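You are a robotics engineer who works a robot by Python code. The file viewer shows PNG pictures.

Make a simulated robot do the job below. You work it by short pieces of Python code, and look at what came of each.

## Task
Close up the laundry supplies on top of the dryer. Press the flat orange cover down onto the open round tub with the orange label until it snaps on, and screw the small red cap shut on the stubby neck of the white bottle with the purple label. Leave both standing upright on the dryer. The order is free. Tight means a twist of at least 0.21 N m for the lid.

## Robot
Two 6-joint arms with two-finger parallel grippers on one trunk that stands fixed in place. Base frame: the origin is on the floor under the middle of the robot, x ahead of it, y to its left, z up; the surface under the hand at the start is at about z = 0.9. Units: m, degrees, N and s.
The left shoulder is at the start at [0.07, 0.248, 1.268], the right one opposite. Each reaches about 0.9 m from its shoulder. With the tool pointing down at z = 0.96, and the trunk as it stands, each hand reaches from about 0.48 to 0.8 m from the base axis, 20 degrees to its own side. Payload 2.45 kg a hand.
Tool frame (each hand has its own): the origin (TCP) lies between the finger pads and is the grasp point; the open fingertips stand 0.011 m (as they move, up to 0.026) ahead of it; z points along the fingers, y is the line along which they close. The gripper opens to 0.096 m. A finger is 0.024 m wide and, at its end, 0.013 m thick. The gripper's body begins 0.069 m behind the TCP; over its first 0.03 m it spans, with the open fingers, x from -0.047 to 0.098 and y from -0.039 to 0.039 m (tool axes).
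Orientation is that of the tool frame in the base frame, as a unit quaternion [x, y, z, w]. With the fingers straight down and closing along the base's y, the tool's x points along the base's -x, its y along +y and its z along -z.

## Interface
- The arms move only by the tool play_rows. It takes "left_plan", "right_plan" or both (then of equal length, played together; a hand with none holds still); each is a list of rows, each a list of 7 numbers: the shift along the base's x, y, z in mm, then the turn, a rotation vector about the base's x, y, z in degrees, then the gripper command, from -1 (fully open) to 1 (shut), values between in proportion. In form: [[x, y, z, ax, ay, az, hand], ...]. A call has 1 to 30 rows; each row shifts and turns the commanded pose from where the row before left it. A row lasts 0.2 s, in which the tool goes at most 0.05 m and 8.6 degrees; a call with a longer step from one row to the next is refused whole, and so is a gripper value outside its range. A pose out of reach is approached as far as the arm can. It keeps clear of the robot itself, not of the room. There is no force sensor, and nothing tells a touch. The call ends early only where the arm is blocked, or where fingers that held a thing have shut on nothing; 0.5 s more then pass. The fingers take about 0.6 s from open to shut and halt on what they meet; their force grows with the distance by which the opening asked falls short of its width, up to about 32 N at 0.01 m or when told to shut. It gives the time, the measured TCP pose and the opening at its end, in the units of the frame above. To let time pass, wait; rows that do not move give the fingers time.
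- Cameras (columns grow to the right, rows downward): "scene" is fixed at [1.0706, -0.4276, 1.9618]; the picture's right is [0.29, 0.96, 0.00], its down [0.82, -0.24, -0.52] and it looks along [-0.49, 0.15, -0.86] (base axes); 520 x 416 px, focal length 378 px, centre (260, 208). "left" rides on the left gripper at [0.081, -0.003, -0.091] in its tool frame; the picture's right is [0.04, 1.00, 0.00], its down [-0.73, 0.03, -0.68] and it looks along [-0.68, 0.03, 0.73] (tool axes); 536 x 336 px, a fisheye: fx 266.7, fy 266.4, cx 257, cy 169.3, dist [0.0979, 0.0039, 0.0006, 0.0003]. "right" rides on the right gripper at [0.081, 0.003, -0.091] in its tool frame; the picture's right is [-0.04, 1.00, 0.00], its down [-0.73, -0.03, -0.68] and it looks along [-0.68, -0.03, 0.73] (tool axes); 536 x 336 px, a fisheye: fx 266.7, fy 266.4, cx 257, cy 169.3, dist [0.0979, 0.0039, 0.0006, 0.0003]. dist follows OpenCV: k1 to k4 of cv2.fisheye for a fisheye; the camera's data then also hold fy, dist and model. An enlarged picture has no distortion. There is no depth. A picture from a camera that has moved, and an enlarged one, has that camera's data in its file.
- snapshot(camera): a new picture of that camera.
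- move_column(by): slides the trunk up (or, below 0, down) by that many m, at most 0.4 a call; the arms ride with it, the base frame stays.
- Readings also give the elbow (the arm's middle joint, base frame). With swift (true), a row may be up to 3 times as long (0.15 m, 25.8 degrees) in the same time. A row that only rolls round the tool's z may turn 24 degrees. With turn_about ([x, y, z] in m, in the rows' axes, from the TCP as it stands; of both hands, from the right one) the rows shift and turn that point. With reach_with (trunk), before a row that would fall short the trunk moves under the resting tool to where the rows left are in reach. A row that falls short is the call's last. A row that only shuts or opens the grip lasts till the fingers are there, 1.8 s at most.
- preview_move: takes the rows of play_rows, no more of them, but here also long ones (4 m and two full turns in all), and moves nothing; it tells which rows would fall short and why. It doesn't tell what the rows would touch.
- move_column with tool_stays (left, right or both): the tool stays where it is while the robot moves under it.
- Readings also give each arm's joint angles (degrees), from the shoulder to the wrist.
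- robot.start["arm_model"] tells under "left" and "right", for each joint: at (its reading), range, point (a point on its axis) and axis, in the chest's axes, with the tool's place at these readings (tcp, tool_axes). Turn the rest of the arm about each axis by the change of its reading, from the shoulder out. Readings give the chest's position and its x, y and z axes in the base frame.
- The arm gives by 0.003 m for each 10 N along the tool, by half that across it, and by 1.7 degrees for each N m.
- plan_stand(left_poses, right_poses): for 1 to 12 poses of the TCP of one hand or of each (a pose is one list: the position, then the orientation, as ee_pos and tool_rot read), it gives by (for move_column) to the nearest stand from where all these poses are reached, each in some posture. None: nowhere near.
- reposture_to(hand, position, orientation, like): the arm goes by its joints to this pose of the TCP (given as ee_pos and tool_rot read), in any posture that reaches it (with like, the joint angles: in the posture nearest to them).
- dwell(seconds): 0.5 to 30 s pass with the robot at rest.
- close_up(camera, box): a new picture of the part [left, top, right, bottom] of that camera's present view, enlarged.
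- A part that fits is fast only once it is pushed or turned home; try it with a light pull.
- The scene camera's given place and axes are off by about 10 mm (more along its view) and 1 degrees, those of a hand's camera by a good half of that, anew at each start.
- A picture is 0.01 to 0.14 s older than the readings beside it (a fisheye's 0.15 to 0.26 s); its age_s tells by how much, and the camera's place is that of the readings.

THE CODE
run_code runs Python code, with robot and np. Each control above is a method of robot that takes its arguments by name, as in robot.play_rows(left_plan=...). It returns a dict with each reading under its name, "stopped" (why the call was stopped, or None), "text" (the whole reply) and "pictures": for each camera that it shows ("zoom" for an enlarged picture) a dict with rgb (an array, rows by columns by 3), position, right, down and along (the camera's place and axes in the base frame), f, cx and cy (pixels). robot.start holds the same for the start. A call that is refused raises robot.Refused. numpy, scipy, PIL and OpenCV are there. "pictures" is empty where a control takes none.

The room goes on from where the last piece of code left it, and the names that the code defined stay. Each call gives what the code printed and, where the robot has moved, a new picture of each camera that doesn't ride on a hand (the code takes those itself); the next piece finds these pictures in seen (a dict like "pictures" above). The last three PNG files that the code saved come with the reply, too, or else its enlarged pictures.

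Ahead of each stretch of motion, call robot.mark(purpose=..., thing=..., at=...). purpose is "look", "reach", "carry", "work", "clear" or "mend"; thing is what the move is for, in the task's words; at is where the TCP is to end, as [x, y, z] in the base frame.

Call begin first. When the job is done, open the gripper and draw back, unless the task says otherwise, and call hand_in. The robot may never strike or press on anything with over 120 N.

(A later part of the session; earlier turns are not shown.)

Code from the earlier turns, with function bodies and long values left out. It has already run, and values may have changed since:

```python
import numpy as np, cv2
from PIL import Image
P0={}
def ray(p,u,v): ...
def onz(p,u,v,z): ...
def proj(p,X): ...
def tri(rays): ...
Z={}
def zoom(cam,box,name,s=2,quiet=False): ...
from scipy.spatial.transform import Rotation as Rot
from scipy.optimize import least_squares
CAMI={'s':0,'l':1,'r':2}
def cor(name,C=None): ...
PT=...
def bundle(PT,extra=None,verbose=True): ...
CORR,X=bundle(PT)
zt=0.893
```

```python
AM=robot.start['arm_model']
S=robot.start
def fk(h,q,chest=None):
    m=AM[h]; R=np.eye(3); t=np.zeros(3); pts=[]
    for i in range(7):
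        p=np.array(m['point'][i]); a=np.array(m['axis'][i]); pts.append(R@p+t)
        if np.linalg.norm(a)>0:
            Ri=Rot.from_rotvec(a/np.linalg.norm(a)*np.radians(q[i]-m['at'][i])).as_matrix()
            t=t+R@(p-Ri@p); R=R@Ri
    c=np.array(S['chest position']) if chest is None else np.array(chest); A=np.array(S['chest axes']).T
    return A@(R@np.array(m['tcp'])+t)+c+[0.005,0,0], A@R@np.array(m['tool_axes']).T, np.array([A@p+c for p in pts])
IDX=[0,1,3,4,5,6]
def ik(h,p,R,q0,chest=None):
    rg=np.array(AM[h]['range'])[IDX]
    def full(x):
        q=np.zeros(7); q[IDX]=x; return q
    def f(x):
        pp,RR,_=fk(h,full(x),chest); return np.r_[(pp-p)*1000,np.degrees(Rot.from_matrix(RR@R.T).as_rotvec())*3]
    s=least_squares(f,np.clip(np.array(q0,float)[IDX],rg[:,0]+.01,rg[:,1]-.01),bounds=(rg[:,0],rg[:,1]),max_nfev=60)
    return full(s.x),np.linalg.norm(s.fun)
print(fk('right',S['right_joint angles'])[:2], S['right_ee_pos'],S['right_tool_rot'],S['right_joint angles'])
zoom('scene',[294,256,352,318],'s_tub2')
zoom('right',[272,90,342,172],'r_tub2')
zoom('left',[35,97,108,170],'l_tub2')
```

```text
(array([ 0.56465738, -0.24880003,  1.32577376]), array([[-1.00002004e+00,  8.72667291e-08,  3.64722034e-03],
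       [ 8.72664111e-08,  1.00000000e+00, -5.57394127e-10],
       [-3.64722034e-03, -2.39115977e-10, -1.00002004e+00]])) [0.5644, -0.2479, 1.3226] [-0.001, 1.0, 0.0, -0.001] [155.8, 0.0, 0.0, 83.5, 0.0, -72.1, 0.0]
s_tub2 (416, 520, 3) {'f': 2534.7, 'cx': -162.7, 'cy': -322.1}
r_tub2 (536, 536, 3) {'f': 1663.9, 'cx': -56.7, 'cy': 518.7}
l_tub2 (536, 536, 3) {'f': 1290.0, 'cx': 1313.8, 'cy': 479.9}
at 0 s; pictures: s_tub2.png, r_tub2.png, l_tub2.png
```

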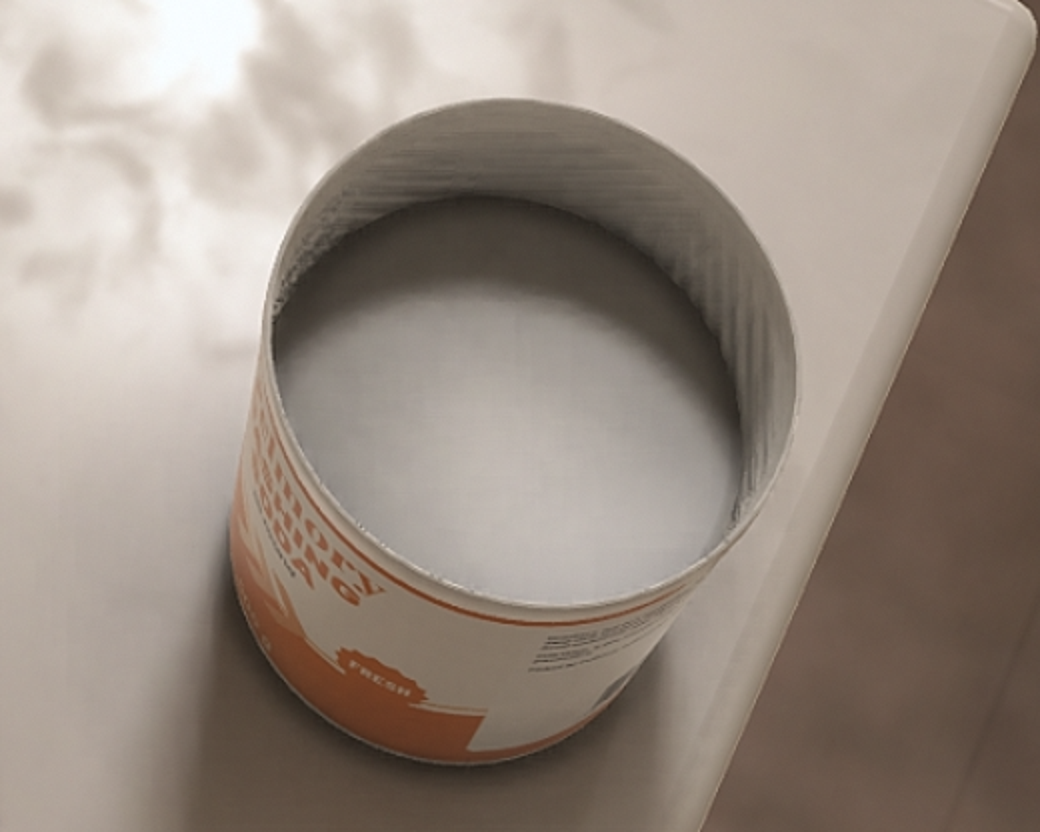

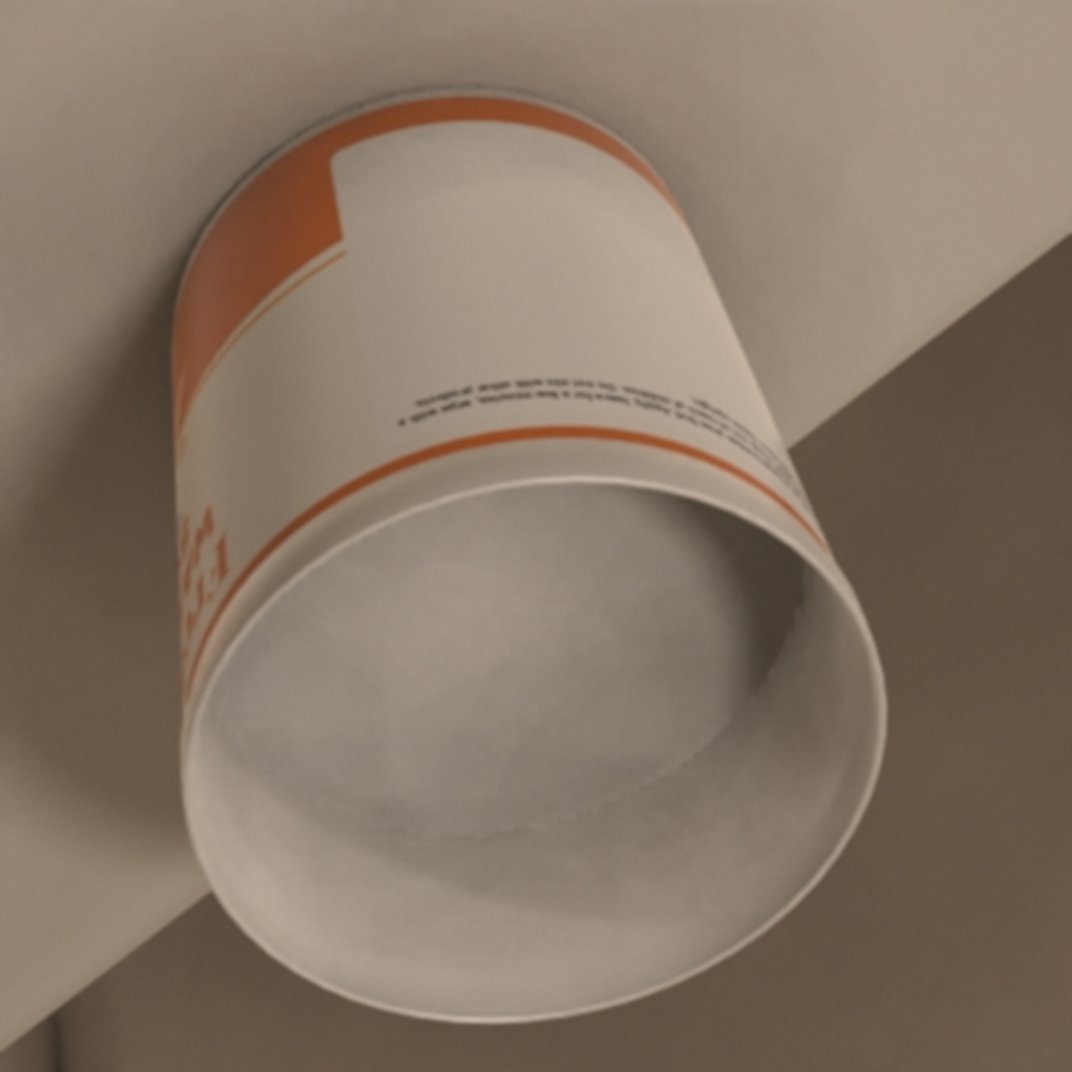

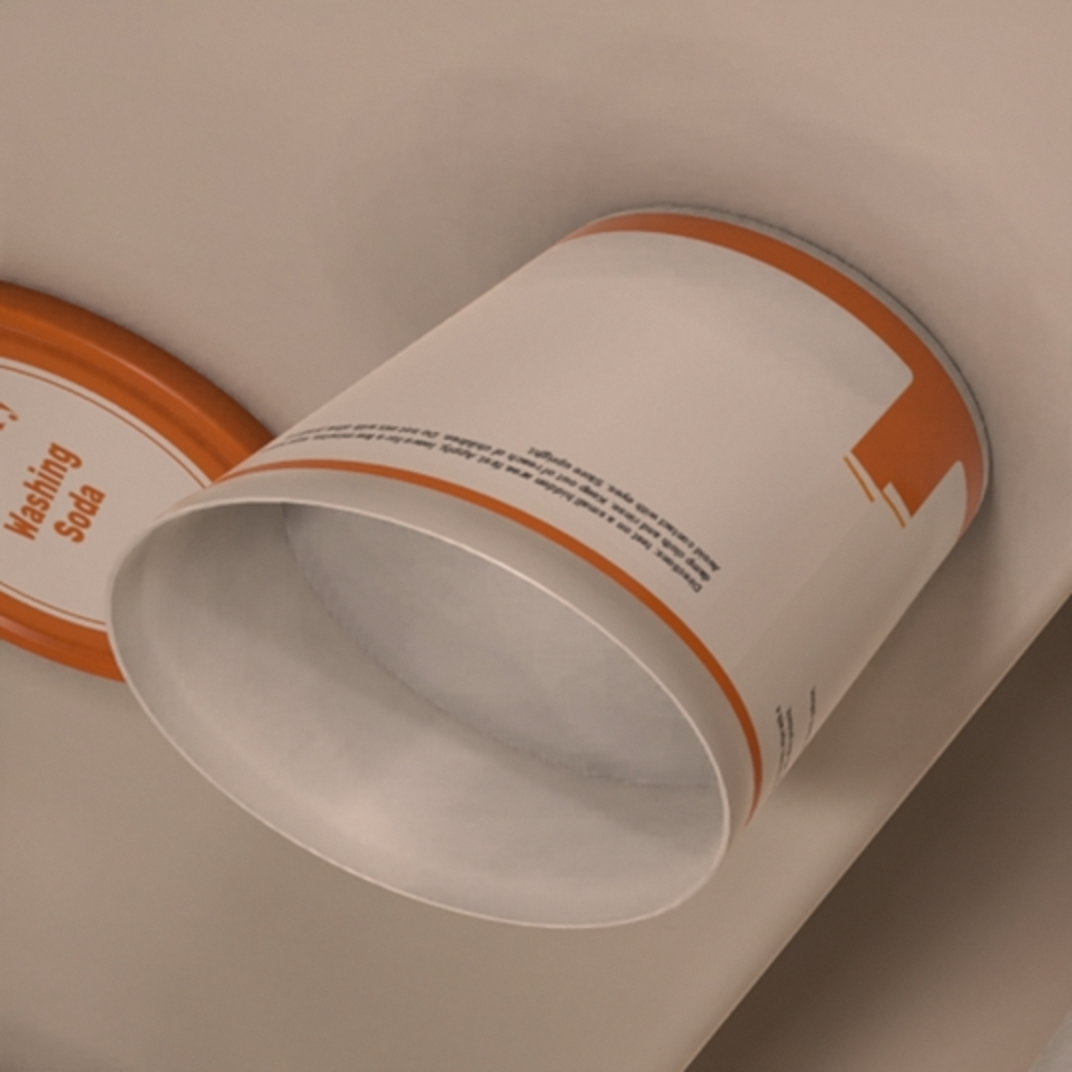

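```python
zoom('scene',[88,218,152,286],'s_bot2')
zoom('scene',[170,195,212,230],'s_cap2')
zoom('right',[0,0,80,90],'r_bot2')
```

```text
s_bot2 (416, 520, 3) {'f': 2311.1, 'cx': 1116.5, 'cy': -61.2}
s_cap2 (416, 520, 3) {'f': 4490.1, 'cx': 1080.1, 'cy': 154.5}
r_bot2 (536, 536, 3) {'f': 813.9, 'cx': 1153.6, 'cy': 786.9}
at 0 s; pictures: s_bot2.png, s_cap2.png, r_bot2.png
```

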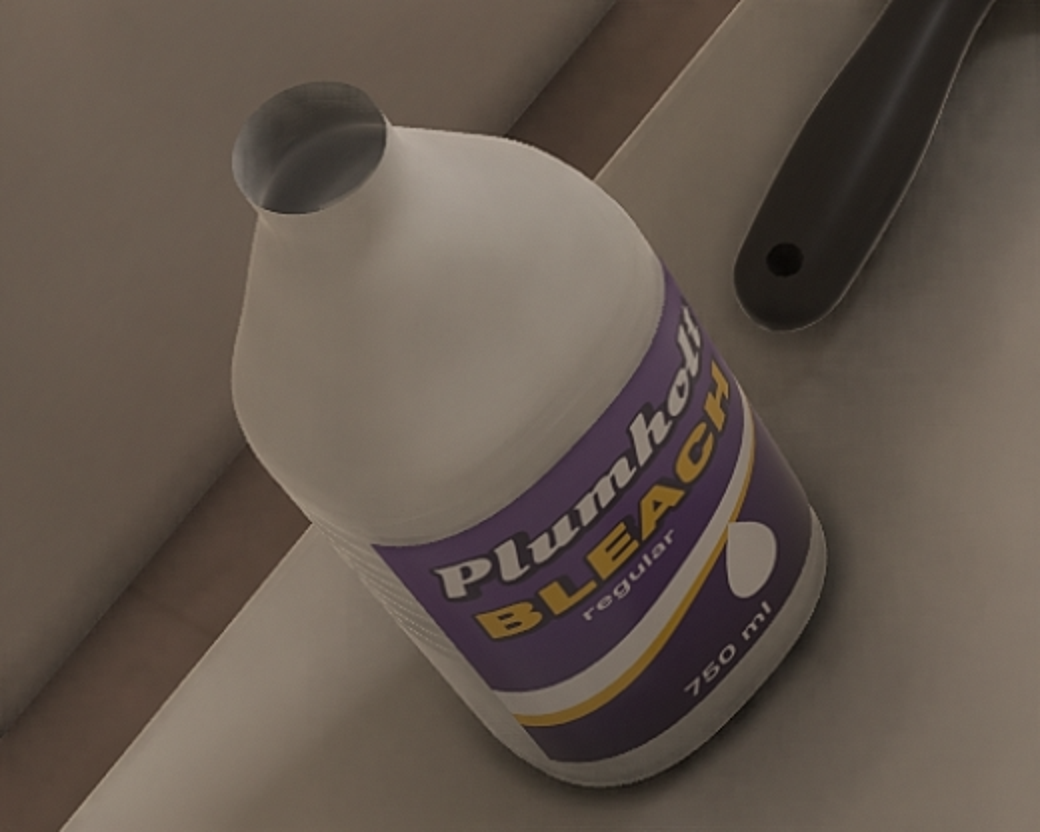

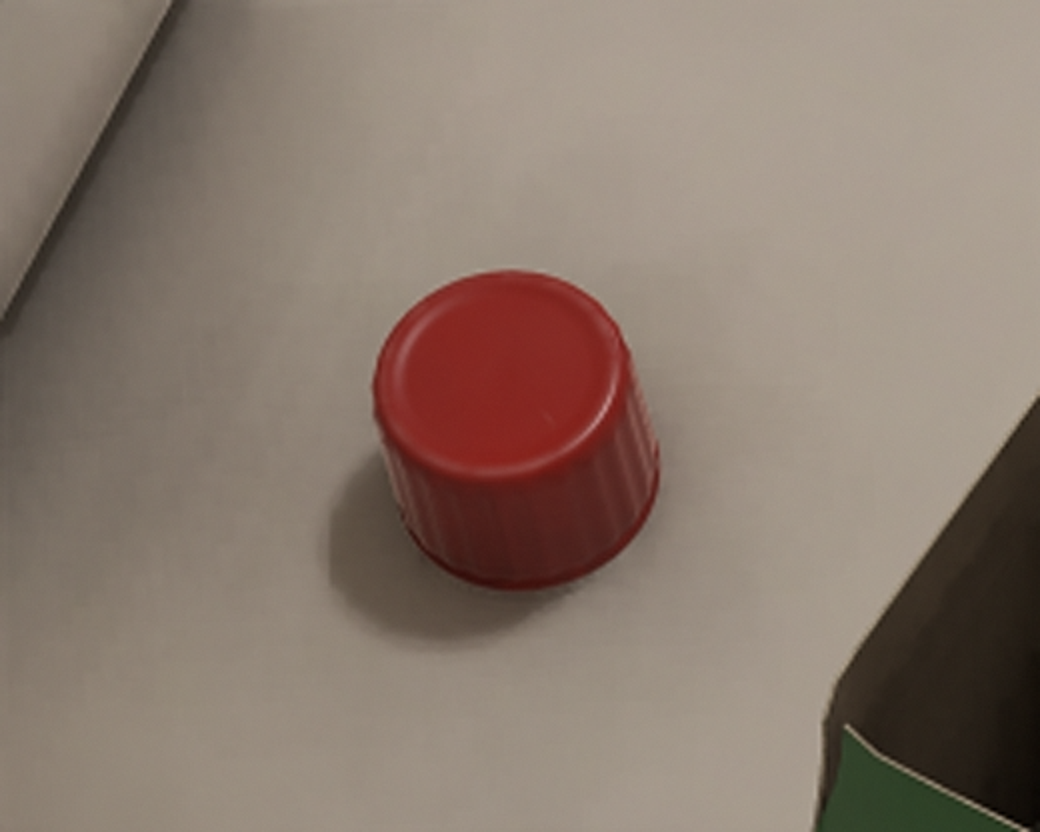

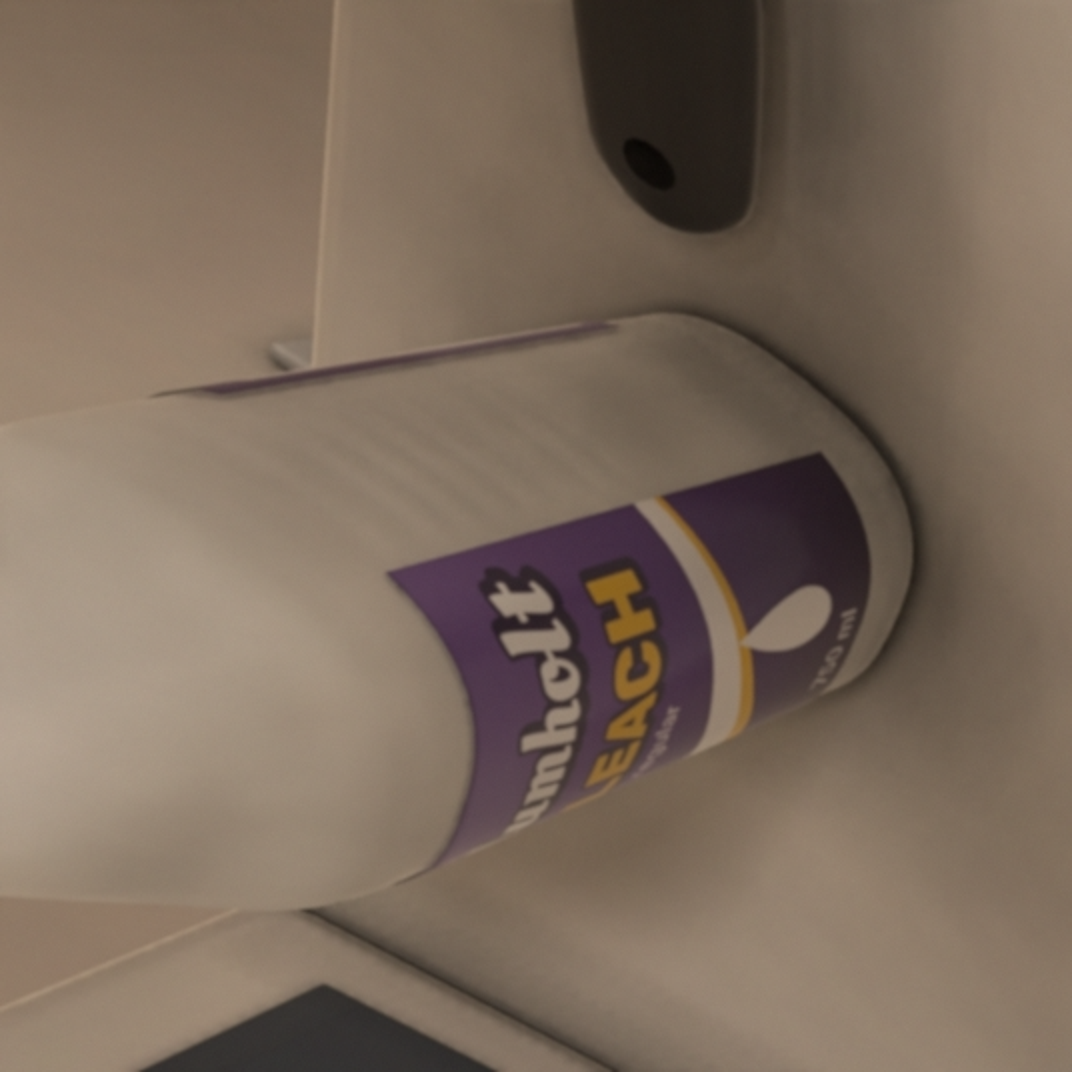

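```python
CI={
'tub':[('s_tub2',[(510,98),(640,130),(756,235),(801,385),(760,508),(680,577),(560,608),(440,585),(340,510),(264,330),(310,195),(400,122)]),
       ('r_tub2',[(570,476),(720,499),(835,573),(887,715),(840,858),(690,977),(490,1024),(320,987),(212,890),(182,775),(230,640),(380,520)]),
       ('l_tub2',[(280,497),(430,530),(600,618),(700,735),(731,820),(690,899),(570,929),(400,892),(230,800),(125,680),(107,605),(160,520)])],
'tubbase':[('s_tub2',[(245,620),(330,722),(460,767),(570,735)]),('r_tub2',[(200,235),(320,125),(460,88),(600,125)]),('l_tub2',[(660,206),(800,240),(930,335),(990,460)])],
'label':[('s_lid',[(514,142),(266,392),(514,646),(763,392)]),('r_lid',[(518,347),(274,548),(555,782),(796,580)]),('l_lid',[(380,383),(254,470),(610,772),(758,573)])],
'lidtop':[('s_lid',[(514,46),(167,400),(861,400),(270,150),(760,150)]),('r_lid',[(169,540),(570,858),(897,590),(300,770),(800,785)]),('l_lid',[(133,425),(200,585),(400,745),(630,845)])],
'lidbot':[('r_lid',[(510,227),(700,265),(830,372)]),('l_lid',[(350,272),(520,303),(700,390),(840,492)]),('s_lid',[(514,762),(350,720),(680,720)])],
'captop':[('s_cap2',[(512,270),(420,303),(373,395),(420,465),(500,480),(590,440),(628,355),(590,295)])],
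'capbot':[('s_cap2',[(408,530),(450,570),(520,591),(600,568),(650,515),(660,470)])],
'neck':[('s_bot2',[(325,81),(260,107),(232,160),(250,200),(295,215),(355,190),(387,130),(370,96)])],
}
C0={'tub':[.793,-.163,1.017,.052],'tubbase':[.793,-.163,.896,.052],'label':[.826,-.338,.904,.04],'lidtop':[.826,-.338,.904,.055],'lidbot':[.826,-.338,.896,.055],'captop':[.42,-.46,.925,.017],'capbot':[.42,-.46,.896,.017],'neck':[.55,-.67,1.15,.015]}
PT['drop']=[('s_bot2',730,521),('r_bot2',744,643)]
PT['hole']=[('s_bot2',784,259),('r_bot2',649,164)]
def circres(p,c,uv):
    uv=np.array(uv,float)/2
    d=np.outer((uv[:,0]-p['cx'])/p['f'],p['right'])+np.outer((uv[:,1]-p['cy'])/p['f'],p['down'])+p['along']
    P=p['position']+d*((c[2]-p['position'][2])/d[:,2])[:,None]
    a=np.arctan2(P[:,1]-c[1],P[:,0]-c[0])
    for it in range(3):
        Q=lambda a: proj(p,np.stack([c[0]+c[3]*np.cos(a),c[1]+c[3]*np.sin(a),0*a+c[2]],1))
        q=Q(a); t=(Q(a+1e-3)-q)/1e-3; n=np.linalg.norm(t,axis=1)
        if it<2: a=a+np.clip(((uv-q)*t).sum(1)/n**2,-.2,.2)
    e=uv-q
    return (e[:,0]*t[:,1]-e[:,1]*t[:,0])/n
def extra(X,K,C):
    o=[]
    for a,b in [('tub','tubbase'),('label','lidtop'),('label','lidbot'),('captop','capbot')]: o+=list((K[a][:2]-K[b][:2])/.0003)
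    o+=[(K['lidtop'][3]-K['lidbot'][3])/.0003,(K['capbot'][2]-K['lidbot'][2])/.0005,(K['tubbase'][2]-K['lidbot'][2])/.001]
    o+=[(K['neck'][2]-1.145)/.05]
    return o
def bundle(verbose=True):
    global CORR,X,K
    names=[k for k in PT if len(PT[k])>1]; cn=list(CI)
    X0=np.array([tri([ray(cor(n),u/2,v/2) for n,u,v in PT[k]])[0] for k in names])
    sig=np.array([[.008,.008,.015]+[np.radians(.8)]*3]+[[.004]*3+[np.radians(.5)]*3]*2)
    def un(x): return x[:18].reshape(3,6),dict(zip(names,x[18:18+3*len(names)].reshape(-1,3))),dict(zip(cn,x[18+3*len(names):].reshape(-1,4)))
    def res(x):
        C,X,K=un(x); out=list((C/sig).ravel()); cc={}
        def g(n):
            if n not in cc: cc[n]=cor(n,C)
            return cc[n]
        for k in names:
            for n,u,v in PT[k]:
                out+=list((proj(g(n),X[k])[0]-[u/2,v/2])/(3 if k in('corner','boxBLt','boxBRt','boxFLb') else 1.0)/max(1,.0004*Z[n]['f']/np.linalg.norm(X[k]-Z[n]['position'])))
        for k in cn:
            for n,uv in CI[k]: out+=list(circres(g(n),K[k],uv)/1.3/max(1,.0004*Z[n]['f']/np.linalg.norm(np.array(C0[k][:3])-Z[n]['position'])))
        return np.array(out+extra(X,K,C))
    s=least_squares(res,np.r_[CORR.ravel(),X0.ravel(),np.ravel([C0[k] for k in cn])],x_scale=0.01,max_nfev=15)
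    CORR,X,K=un(s.x)
    for k in cn: C0[k]=list(K[k])
    print('cost',s.cost); print((CORR[:,:3]*1000).round(1),np.degrees(CORR[:,3:]).round(2))
    if verbose:
        for k in names: print(k,X[k].round(4),[ (proj(cor(n),X[k])[0]-[u/2,v/2]).round(1).tolist() for n,u,v in PT[k]])
    for k in cn: print(k,K[k].round(4),[round(float(np.sqrt(np.mean(circres(cor(n),K[k],uv)**2))),1) for n,uv in CI[k]])
bundle()
```

```text
cost 31.540128278820262
[[ 0.3  7.5  5.2]
 [-0.5 -0.1 -5.6]
 [ 1.1 -0.1  3.5]] [[ 0.38  0.65  0.17]
 [ 0.06 -0.11  0.18]
 [-0.34 -0.27 -0.07]]
F [ 0.8312 -0.3594  0.907 ] [[-0.3, 0.1], [-0.1, 0.1], [0.4, -0.2]]
y [ 0.7964 -0.3316  0.9066] [[-0.5, 1.6], [-1.0, -0.3], [2.8, -0.4]]
Wb [ 0.8365 -0.3465  0.907 ] [[-0.9, -0.3], [0.2, 0.4], [0.5, -0.2]]
knob [ 0.9828 -0.4962  0.9866] [[0.0, 0.0], [0.0, -0.0]]
pan1 [ 1.0994 -0.4182  0.9291] [[0.0, 0.3], [0.0, -0.2]]
pan2 [ 1.0981 -0.4167  1.0229] [[0.0, 0.3], [0.0, -0.3]]
corner [0.7155 0.0156 0.8878] [[0.3, 0.3], [0.2, -0.6], [-0.5, 0.3]]
boxFLb [ 0.6359 -0.276   0.9018] [[-0.9, -1.3], [-0.5, 0.5], [1.0, 0.3]]
boxBLb [ 0.6857 -0.326   0.8997] [[0.5, 0.5], [-0.4, -0.4]]
boxFRt [ 0.5419 -0.3782  1.0936] [[1.6, 0.6], [-1.0, -0.2]]
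boxFLt [ 0.6374 -0.2836  1.0903] [[-1.8, 0.0], [1.6, 0.3]]
boxBLt [ 0.6785 -0.3257  1.0891] [[-0.2, -0.0], [0.2, 0.0]]
boxBRt [ 0.5819 -0.4212  1.0901] [[0.9, 0.4], [-0.7, -0.1]]
hole [ 0.4864 -0.6099  0.9379] [[-0.6, -0.5], [0.4, 0.1]]
drop [ 0.5714 -0.6238  0.9741] [[0.9, 0.6], [-0.8, -0.1]]
tub [ 0.7953 -0.1623  1.0238  0.0514] [0.7, 0.7, 0.9]
tubbase [ 0.7954 -0.1624  0.9006  0.0456] [0.6, 0.4, 0.5]
label [ 0.8253 -0.3339  0.9072  0.039 ] [0.4, 0.7, 1.4]
lidtop [ 0.8253 -0.3339  0.9075  0.0547] [0.6, 0.9, 1.3]
lidbot [ 0.8254 -0.3338  0.8999  0.0548] [1.4, 0.9, 0.4]
captop [ 0.4243 -0.4511  0.927   0.0166] [1.0]
capbot [ 0.4243 -0.4511  0.8999  0.0176] [0.6]
neck [ 0.5548 -0.6586  1.145   0.0148] [0.3]
at 0 s; pictures: none, as the robot has not moved
```

```python
from scipy.interpolate import PchipInterpolator, CubicSpline
RD=np.diag([-1.,1,-1])
def Rz(a): return Rot.from_euler('z',a,degrees=True).as_matrix()
def down(psi): return Rz(psi)@RD
CMD={h:dict(p=np.array(S[h+'_ee_pos']),R=RD.copy(),g=-1.0) for h in('left','right')}
LAST=S
def g_of(w): return float(np.clip(1-w/0.048,-1,1))
def meas(h,r=None):
    r=r or LAST
    return np.array(r[h+'_ee_pos']),Rot.from_quat(r[h+'_tool_rot']).as_matrix()
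def path(h,wps,n,ease=True):
    """wps: list of (p,R,g); returns n poses along a smooth curve from the commanded pose"""
    c=CMD[h]; W=[(c['p'],c['R'],c['g'])]
    for p,R,g in wps: W.append((W[-1][0] if p is None else np.array(p,float),W[-1][1] if R is None else R,W[-1][2] if g is None else g))
    rv=[Rot.from_matrix(b[1]@a[1].T).as_rotvec() for a,b in zip(W,W[1:])]
    d=[max(np.linalg.norm(b[0]-a[0])/.05,np.degrees(np.linalg.norm(r))/8.6,1e-3) for a,b,r in zip(W,W[1:],rv)]
    s=np.r_[0,np.cumsum(d)]; s/=s[-1]
    fp=PchipInterpolator(s,np.array([w[0] for w in W]))
    v=np.ones(n)
    if ease and n>3:
        k=np.arange(n)+.5; m=min(3,n/2); v=np.minimum(1,np.minimum(k,n-k)/m)
    T=np.cumsum(v)/v.sum(); out=[]
    for t in T:
        t=min(t,1); i=min(np.searchsorted(s,t,side='right')-1,len(rv)-1); f=(t-s[i])/(s[i+1]-s[i])
        out.append((fp(t),Rot.from_rotvec(rv[i]*f).as_matrix()@W[i][1],W[i+1][2]))
    return out
def rows(h,poses):
    c=CMD[h]; p,R=c['p'],c['R']; o=[]
    for p2,R2,g in poses:
        o.append([float(x) for x in np.r_[(p2-p)*1000,np.degrees(Rot.from_matrix(R2@R.T).as_rotvec()),g]]); p,R=p2,R2
    return o
def status(h):
    p,R=meas(h); c=CMD[h]
    print(h,'pos',p,'err mm',((p-c['p'])*1000).round(1),'rot err',np.degrees(Rot.from_matrix(R@c['R'].T).as_rotvec()).round(2),'w',LAST[h+'_gripper_width'],'q',LAST[h+'_joint angles'],'chest',LAST['chest position'],'t',LAST['time_s'])
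def play(preview=False,**P):
    global LAST
    kw={h+'_plan':rows(h,P[h]) for h in P}
    if preview:
        for h in P:
            a=np.array(kw[h+'_plan']); print(h,'max step',np.linalg.norm(a[:,:3],axis=1).max().round(1),np.linalg.norm(a[:,3:6],axis=1).max().round(1))
        print(robot.preview_move(**kw)['text']); return
    r=robot.play_rows(**kw); LAST=r
    for h in P: CMD[h]=dict(p=np.array(P[h][-1][0]),R=P[h][-1][1],g=P[h][-1][2])
    if r['stopped']: print('STOPPED',r['text'])
    for h in P: status(h)
    return r
q=S['right_joint angles']
for p,psi in [((.43,-.445,1.19),0),((.424,-.451,.93),30),((.5,-.57,1.15),90),((.555,-.659,1.2),120),((.555,-.659,1.16),120)]:
    q,e=ik('right',np.array(p),down(psi),q); print(p,psi,q.round(1),round(e,2))
play(preview=True,right=path('right',[((.44,-.43,1.17),down(0),g_of(.07))],9))
```

```text
(0.43, -0.445, 1.19) 0 [169.9  46.    0.  115.  -52.4 -63.5  19.9] 0.0
(0.424, -0.451, 0.93) 30 [130.5  48.3   0.  115.3 -82.4 -29.3  10.8] 0.0
(0.5, -0.57, 1.15) 90 [153.7  50.2   0.   87.9 -49.4 -65.1 -91.8] 0.0
(0.555, -0.659, 1.2) 120 [ 137.    43.7    0.    51.7  -31.1  -78.1 -146. ] 0.0
(0.555, -0.659, 1.16) 120 [ 135.    45.1    0.    55.1  -31.6  -72.9 -145.1] 0.0
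right max step 44.7 0.0
every row is in reach
at 0 s; pictures: scene
```

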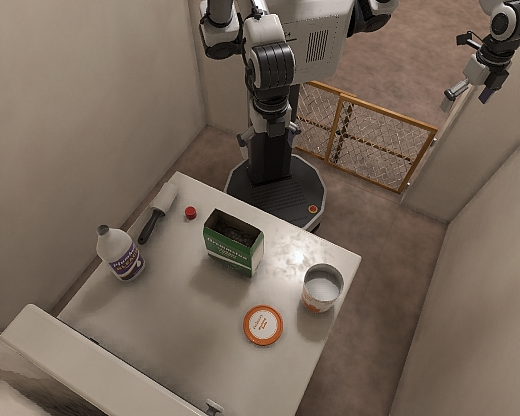

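```python
robot.mark(purpose='reach',thing='small red cap',at=[0.424,-0.451,0.93])
play(right=path('right',[((.432,-.442,1.18),down(0),g_of(.066))],9))
def snap(cam,name,s=2):
    p=robot.snapshot(camera=cam)['pictures'][cam]; Z[name]=p
    im=Image.fromarray(p['rgb']); im.resize((im.width*s,im.height*s),Image.BICUBIC).save(name+'.png'); return p
import time
time.sleep(0.4)
snap('right','r_1')
def zoom_at(cam,base,Xw,rad,name):
    p=cor(base); c=proj(p,Xw)[0]; r=rad*p['f']/np.linalg.norm(np.array(Xw)-p['position'])
    H,W=p['rgb'].shape[:2]
    return zoom(cam,[int(max(0,c[0]-r)),int(max(0,c[1]-r)),int(min(W,c[0]+r)),int(min(H,c[1]+r))],name)
zoom_at('right','r_1',K['neck'][:3],.05,'r_neck1')
```

```text
right pos [ 0.4289 -0.4424  1.182 ] err mm [-3.1 -0.4  2. ] rot err [0.   0.11 0.11] w 0.0659 q [169.0, 45.7, 0.0, 115.5, -52.7, -62.0, 20.4] chest [0.003, -0.0014, 1.2668] t 2.9
r_neck1 (536, 536, 3) {'f': 1000.6, 'cx': 1203.2, 'cy': -51.2}
at 3 s; pictures: scene, r_1.png, r_neck1.png
```

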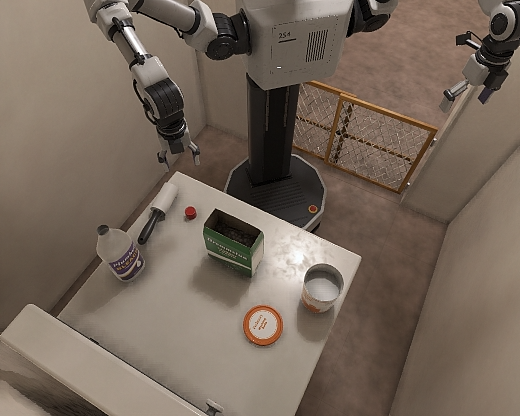

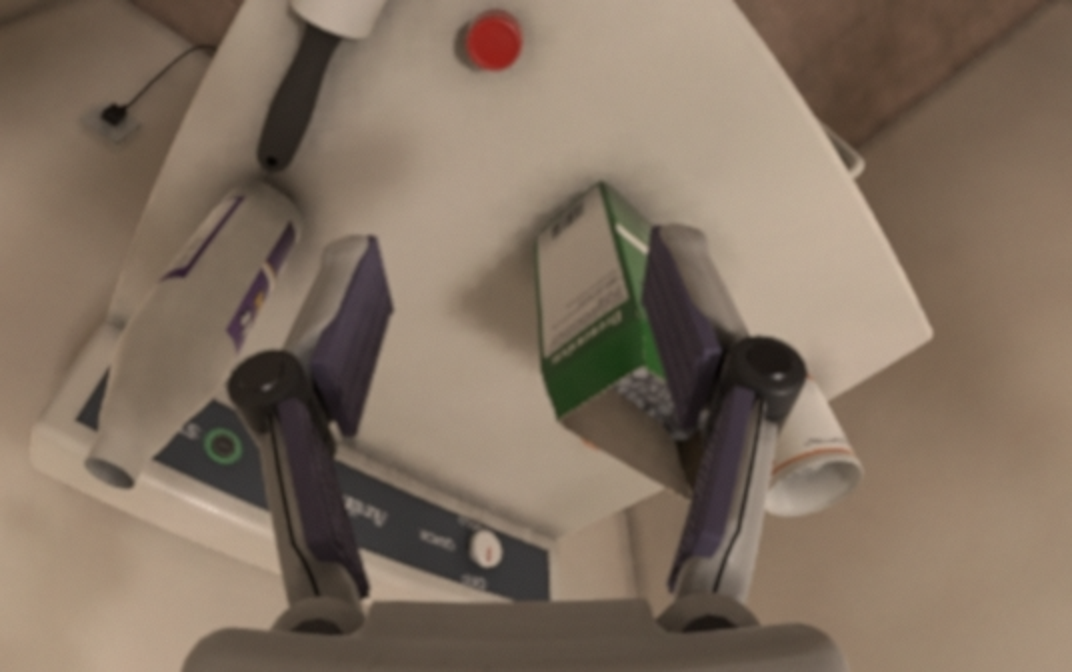

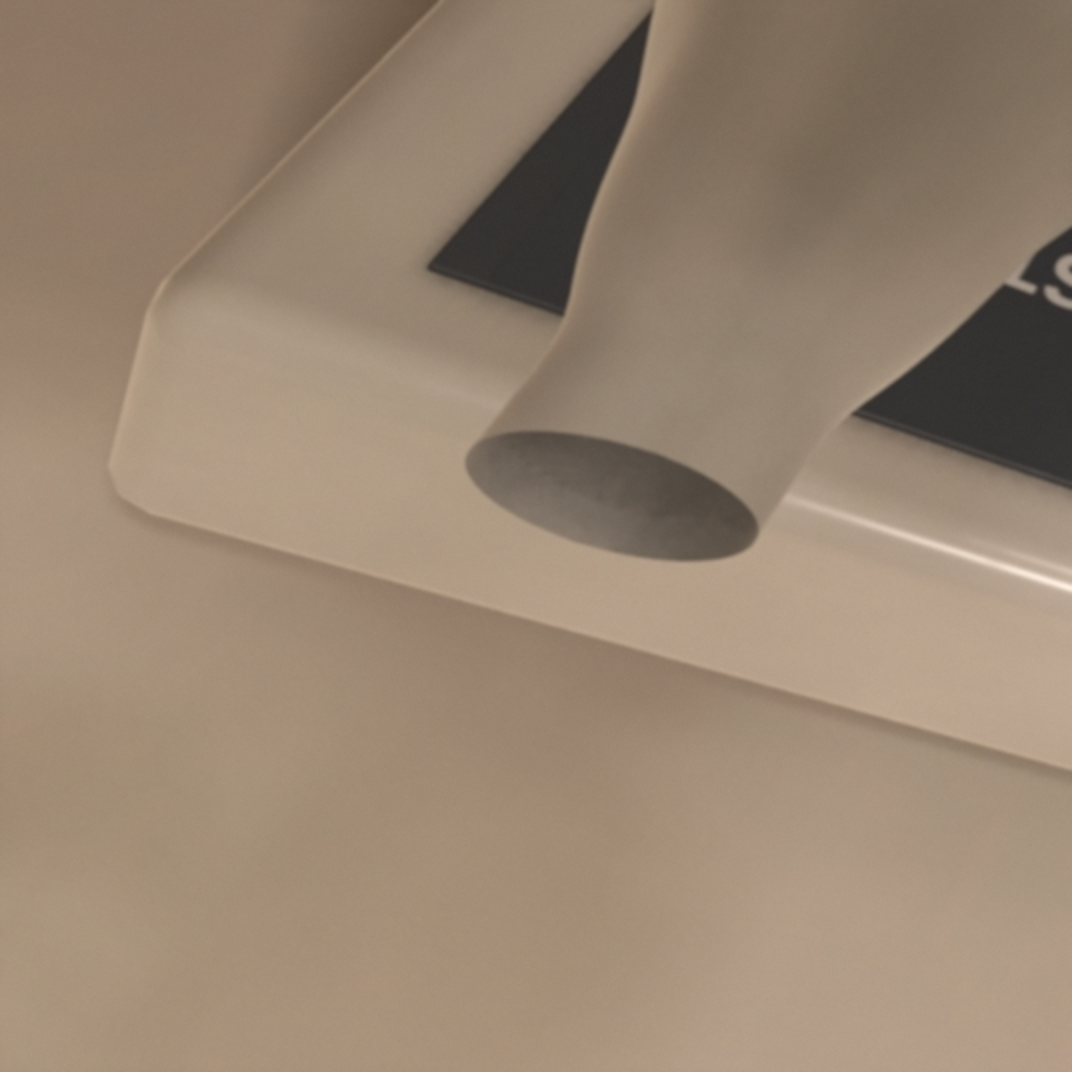

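```python
zoom('right',[120,0,275,95],'r_cap1')
zoom('right',[365,140,480,270],'r_tub1')
zoom('right',[150,80,370,310],'r_mid1')
r=robot.snapshot(camera='right'); print(r['text'])
```

```text
r_cap1 (536, 536, 3) {'f': 782.1, 'cx': 477.4, 'cy': 674.5}
r_tub1 (536, 536, 3) {'f': 858.8, 'cx': -363.2, 'cy': 121.4}
r_mid1 (536, 536, 3) {'f': 562.7, 'cx': 260.1, 'cy': 202.4}
taken
at 3 s; pictures: r_cap1.png, r_tub1.png, r_mid1.png
```

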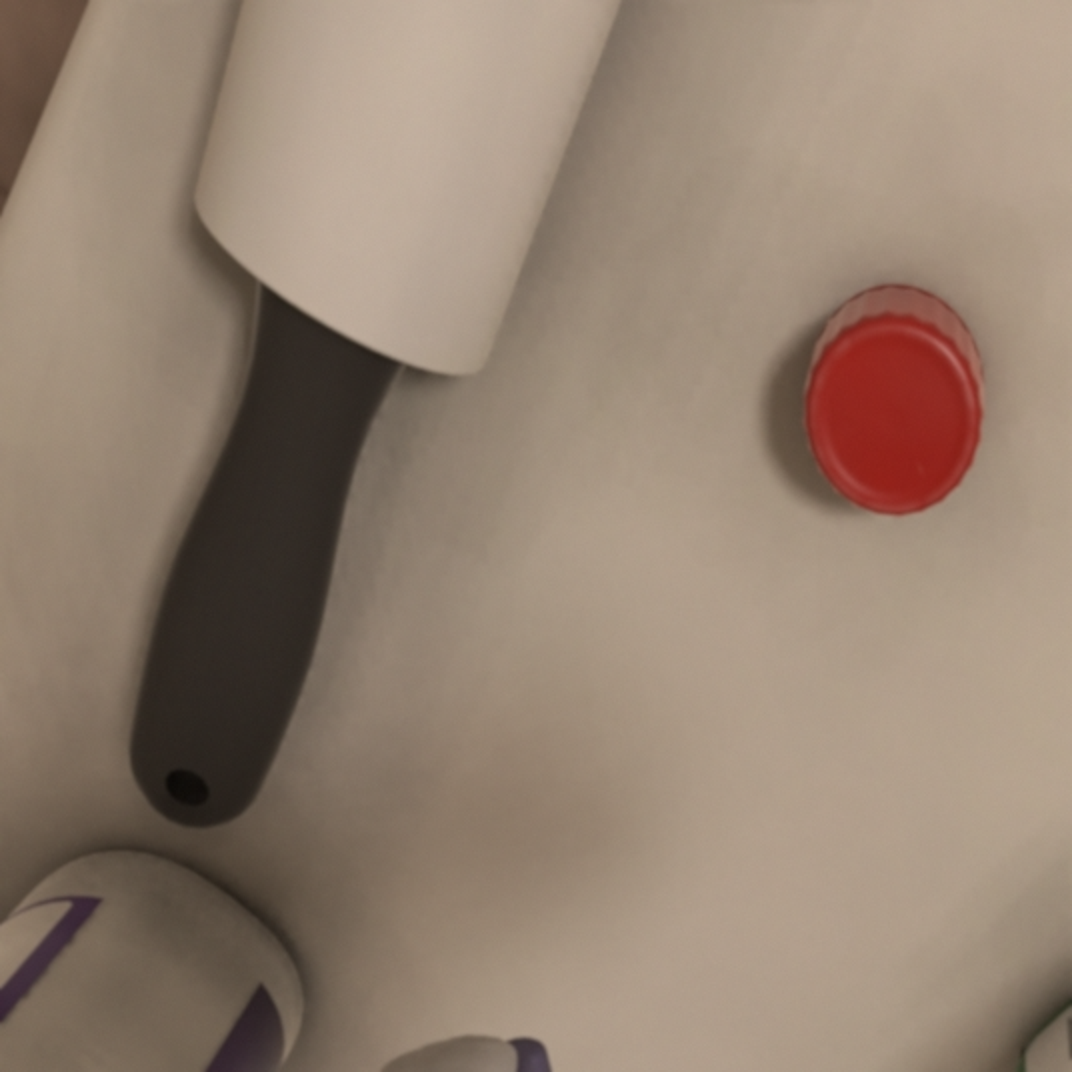

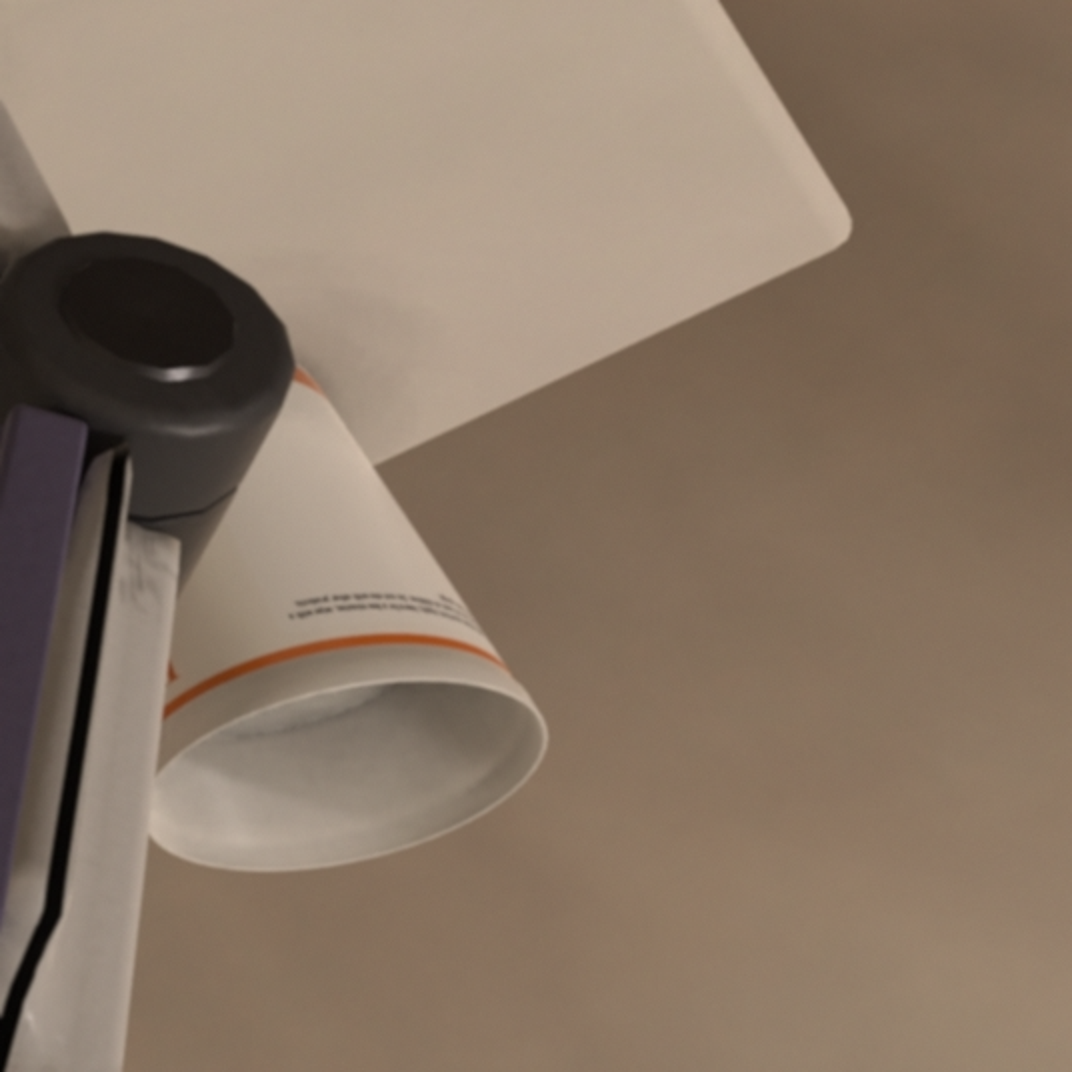

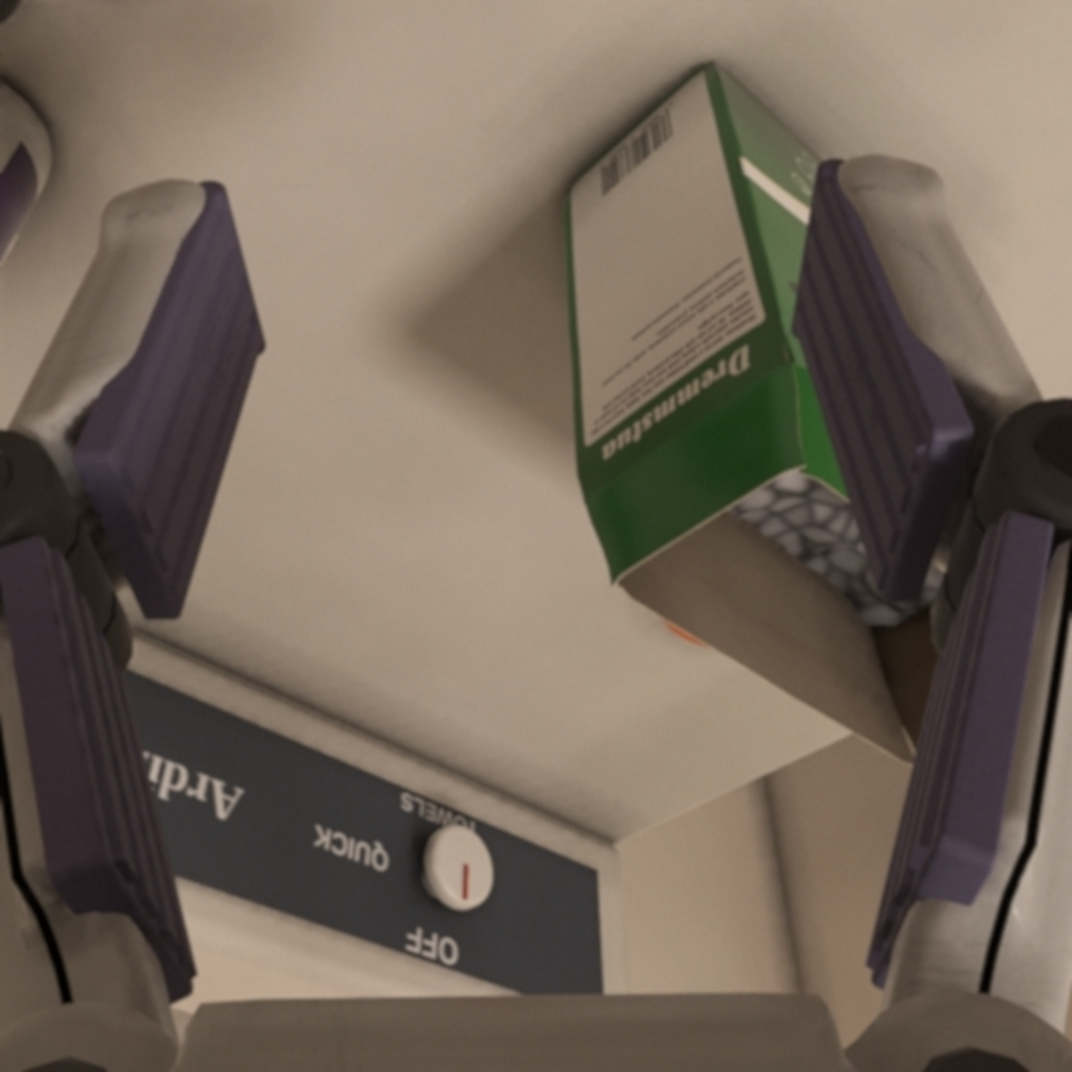

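```python
PT['hole'].append(('r_cap1',187,788))
PT['lablc']=[('r_bot2',821,452),('r_cap1',262,982)]
PT['knob'].append(('r_mid1',465,882)); PT['pan1'].append(('r_mid1',597,871))
PT['corner'].append(('r_tub1',851,228))
PT['boxBRt'].append(('r_mid1',614,584))
PT['boxFRb']=[('r_mid',274,222),('r_mid1',711,63)]
PT['tub_a']=[('r_tub2',402,423),('r_tub1',291,616)]
CI['neck'].append(('r_neck1',[(466,462),(490,438),(550,431),(650,449),(730,491),(759,532),(735,555),(680,561),(580,543),(500,505)]))
CI['tub'].append(('r_tub1',[(160,772),(260,710),(420,678),(510,692),(548,735),(500,803),(400,850),(275,871),(180,858)]))
CI['captop'].append(('r_cap1',[(893,315),(832,343),(806,410),(830,481),(897,515),(958,484),(982,413),(955,343)]))
CI['capbot'].append(('r_cap1',[(835,315),(860,294),(897,284),(935,295),(965,322)]))
TOOL={'r_mid':meas('right',S),'r_mid1':meas('right'),'l_0':meas('left',S),'l_mid':meas('left',S)}
FING=[('r_mid',.096,[(211,722),(257,841),(887,699),(849,824)]),('r_mid1',.066,[(221,183),(265,349),(821,162),(792,330)]),('l_0',.096,[(311,257),(328,327),(702,270),(679,339)])]
def fingpts(n,w,uv,C=None):
    p=cor(n,C); tp,tR=TOOL[n]; o=[]
    for (u,v),sy in zip(uv,[-1,-1,1,1]):
        a,d=ray(p,u/2,v/2); a=tR.T@(a-tp); d=tR.T@d
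        o.append(a+d*(sy*w/2-a[1])/d[1])
    return np.array(o)
bundle()
for f in FING: print(f[0],(fingpts(*f)*1000).round(1).tolist())
```

```text
cost 36.971369872301466
[[ 2.8 10.   3.2]
 [-0.5 -0.3 -5.9]
 [ 0.6 -0.3  3.2]] [[ 0.47  0.46  0.04]
 [ 0.03 -0.07  0.17]
 [-0.39 -0.25 -0.03]]
F [ 0.8321 -0.3599  0.9062] [[-0.6, -0.0], [0.0, 0.1], [0.6, -0.1]]
y [ 0.7973 -0.3321  0.9057] [[-0.5, 1.5], [-1.0, -0.4], [2.8, -0.3]]
Wb [ 0.8375 -0.347   0.9062] [[-1.3, -0.5], [0.3, 0.4], [0.7, -0.1]]
knob [ 0.984  -0.4967  0.9865] [[0.2, 0.2], [-0.2, 0.2], [-0.0, -0.3]]
pan1 [ 1.1006 -0.4185  0.9287] [[0.2, 0.2], [-0.1, -0.2], [-0.1, -0.0]]
pan2 [ 1.0999 -0.4177  1.0222] [[0.0, 0.3], [0.0, -0.3]]
corner [0.7154 0.0156 0.8912] [[1.7, -1.0], [1.2, 0.1], [-1.6, 1.2], [-0.8, -0.8]]
boxFLb [ 0.6363 -0.2766  0.9008] [[-0.5, -1.1], [-0.7, 0.5], [0.9, 0.2]]
boxBLb [ 0.6863 -0.3268  0.8987] [[0.7, 0.6], [-0.5, -0.5]]
boxFRt [ 0.542  -0.3793  1.0921] [[1.8, 0.6], [-1.1, -0.2]]
boxFLt [ 0.6379 -0.2842  1.0893] [[-1.7, 0.0], [1.5, 0.3]]
boxBLt [ 0.6792 -0.3264  1.088 ] [[-0.2, -0.0], [0.2, 0.0]]
boxBRt [ 0.5826 -0.4232  1.0888] [[0.1, 0.8], [-1.6, 0.6], [1.1, -0.5]]
hole [ 0.4866 -0.6121  0.9359] [[-0.1, -0.5], [-0.3, 1.0], [0.3, -0.9]]
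drop [ 0.5717 -0.6261  0.9718] [[0.8, 0.5], [-0.7, -0.1]]
lablc [ 0.541  -0.6184  0.9242] [[-0.3, 0.3], [0.3, -0.3]]
boxFRb [ 0.5324 -0.3804  0.9042] [[0.4, -0.5], [-0.3, 0.3]]
tub_a [ 0.7504 -0.1815  0.9998] [[0.3, -0.3], [-0.3, 0.3]]
tub [ 0.7959 -0.1624  1.0234  0.0515] [0.7, 0.9, 0.9, 0.4]
tubbase [ 0.796  -0.1625  0.8998  0.0456] [0.7, 0.5, 0.4]
label [ 0.8262 -0.3343  0.9064  0.0391] [0.4, 0.7, 1.4]
lidtop [ 0.8262 -0.3343  0.9067  0.0548] [0.6, 0.9, 1.3]
lidbot [ 0.8263 -0.3343  0.8991  0.0549] [1.4, 0.9, 0.4]
captop [ 0.4245 -0.4532  0.9264  0.0168] [1.2, 0.5]
capbot [ 0.4246 -0.4532  0.8991  0.0175] [0.6, 0.2]
neck [ 0.5564 -0.6604  1.1445  0.0149] [0.4, 0.4]
r_mid [[12.1, -48.0, 12.2], [-12.0, -48.0, 12.1], [16.1, 48.0, 5.7], [-7.5, 48.0, 6.6]]
r_mid1 [[10.1, -33.0, 25.0], [-15.3, -33.0, 25.2], [16.2, 33.0, 14.7], [-7.1, 33.0, 15.8]]
l_0 [[17.9, -48.0, 4.6], [-3.5, -48.0, 4.6], [9.4, 48.0, 16.6], [-15.7, 48.0, 17.2]]
at 3 s; pictures: none, as the robot has not moved
```

```python
def extra(X,K,C):
    o=[]
    for a,b in [('tub','tubbase'),('label','lidtop'),('label','lidbot'),('captop','capbot')]: o+=list((K[a][:2]-K[b][:2])/.0003)
    o+=[(K['lidtop'][3]-K['lidbot'][3])/.0003,(K['capbot'][2]-K['lidbot'][2])/.0005,(K['tubbase'][2]-K['lidbot'][2])/.001]
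    for n,w,uv in FING:
        F=fingpts(n,w,uv,C)
        o+=[(F[:2,2].mean()-F[2:,2].mean())/.0015,(F[:2,0].mean()-F[2:,0].mean())/.001,F[:,0].mean()/.001]
        if w>.095: o+=[(F[:,2].mean()-.0105)/.001]
    return o
bundle(False)
for f in FING: print(f[0],(fingpts(*f)*1000).round(1).tolist())
cap=K['captop'][:2]
wp=[((cap[0]+.001,cap[1],.985),down(35),None)]
play(preview=True,right=path('right',wp,8))
```

```text
cost 44.69298879114205
[[ 2.8 12.4  1.5]
 [ 2.6  0.9 -5.2]
 [-0.7  0.2  4.9]] [[ 0.46  0.44  0.12]
 [-0.   -0.2   0.23]
 [-0.4  -0.25 -0.04]]
tub [ 0.7984 -0.1634  1.0216  0.0517] [1.0, 0.7, 1.2, 0.7]
tubbase [ 0.7984 -0.1635  0.8973  0.0457] [0.8, 0.6, 0.5]
label [ 0.8284 -0.3359  0.9046  0.0393] [0.5, 0.6, 1.3]
lidtop [ 0.8284 -0.3359  0.9051  0.0548] [0.8, 1.0, 1.3]
lidbot [ 0.8285 -0.3359  0.897   0.055 ] [1.3, 0.9, 0.4]
captop [ 0.4262 -0.4546  0.925   0.0168] [1.2, 0.5]
capbot [ 0.4261 -0.4546  0.8971  0.0174] [0.8, 0.2]
neck [ 0.558  -0.6619  1.1435  0.0149] [0.4, 0.4]
r_mid [[12.4, -48.0, 10.5], [-11.1, -48.0, 10.3], [12.5, 48.0, 9.8], [-11.8, 48.0, 10.7]]
r_mid1 [[11.1, -33.0, 21.8], [-13.3, -33.0, 22.0], [11.5, 33.0, 20.8], [-12.9, 33.0, 21.9]]
l_0 [[12.3, -48.0, 10.6], [-10.4, -48.0, 10.5], [12.1, 48.0, 10.3], [-11.7, 48.0, 11.0]]
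right max step 39.1 7.0
every row is in reach
at 3 s; pictures: scene
```

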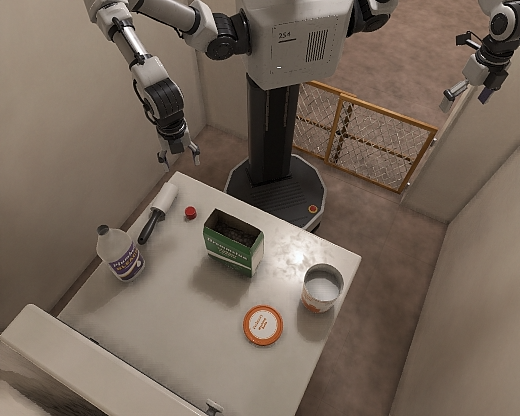

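```python
play(right=path('right',[((cap[0]+.002,cap[1],.98),down(35),None)],8))
time.sleep(.4)
snap('right','r_2')
zoom_at('right','r_2',K['captop'][:3]-[0,0,.01],.045,'r_cap2'); TOOL['r_cap2']=meas('right')
```

```text
right pos [ 0.4252 -0.4552  0.9815] err mm [-3.  -0.6  1.5] rot err [0.04 0.25 0.06] w 0.0659 q [140.9, 51.7, 0.0, 117.0, -76.8, -38.8, -0.4] chest [0.0033, -0.0012, 1.2668] t 5.0
r_cap2 (536, 536, 3) {'f': 928.6, 'cx': 263.8, 'cy': 554.4}
at 5 s; pictures: scene, r_2.png, r_cap2.png
```

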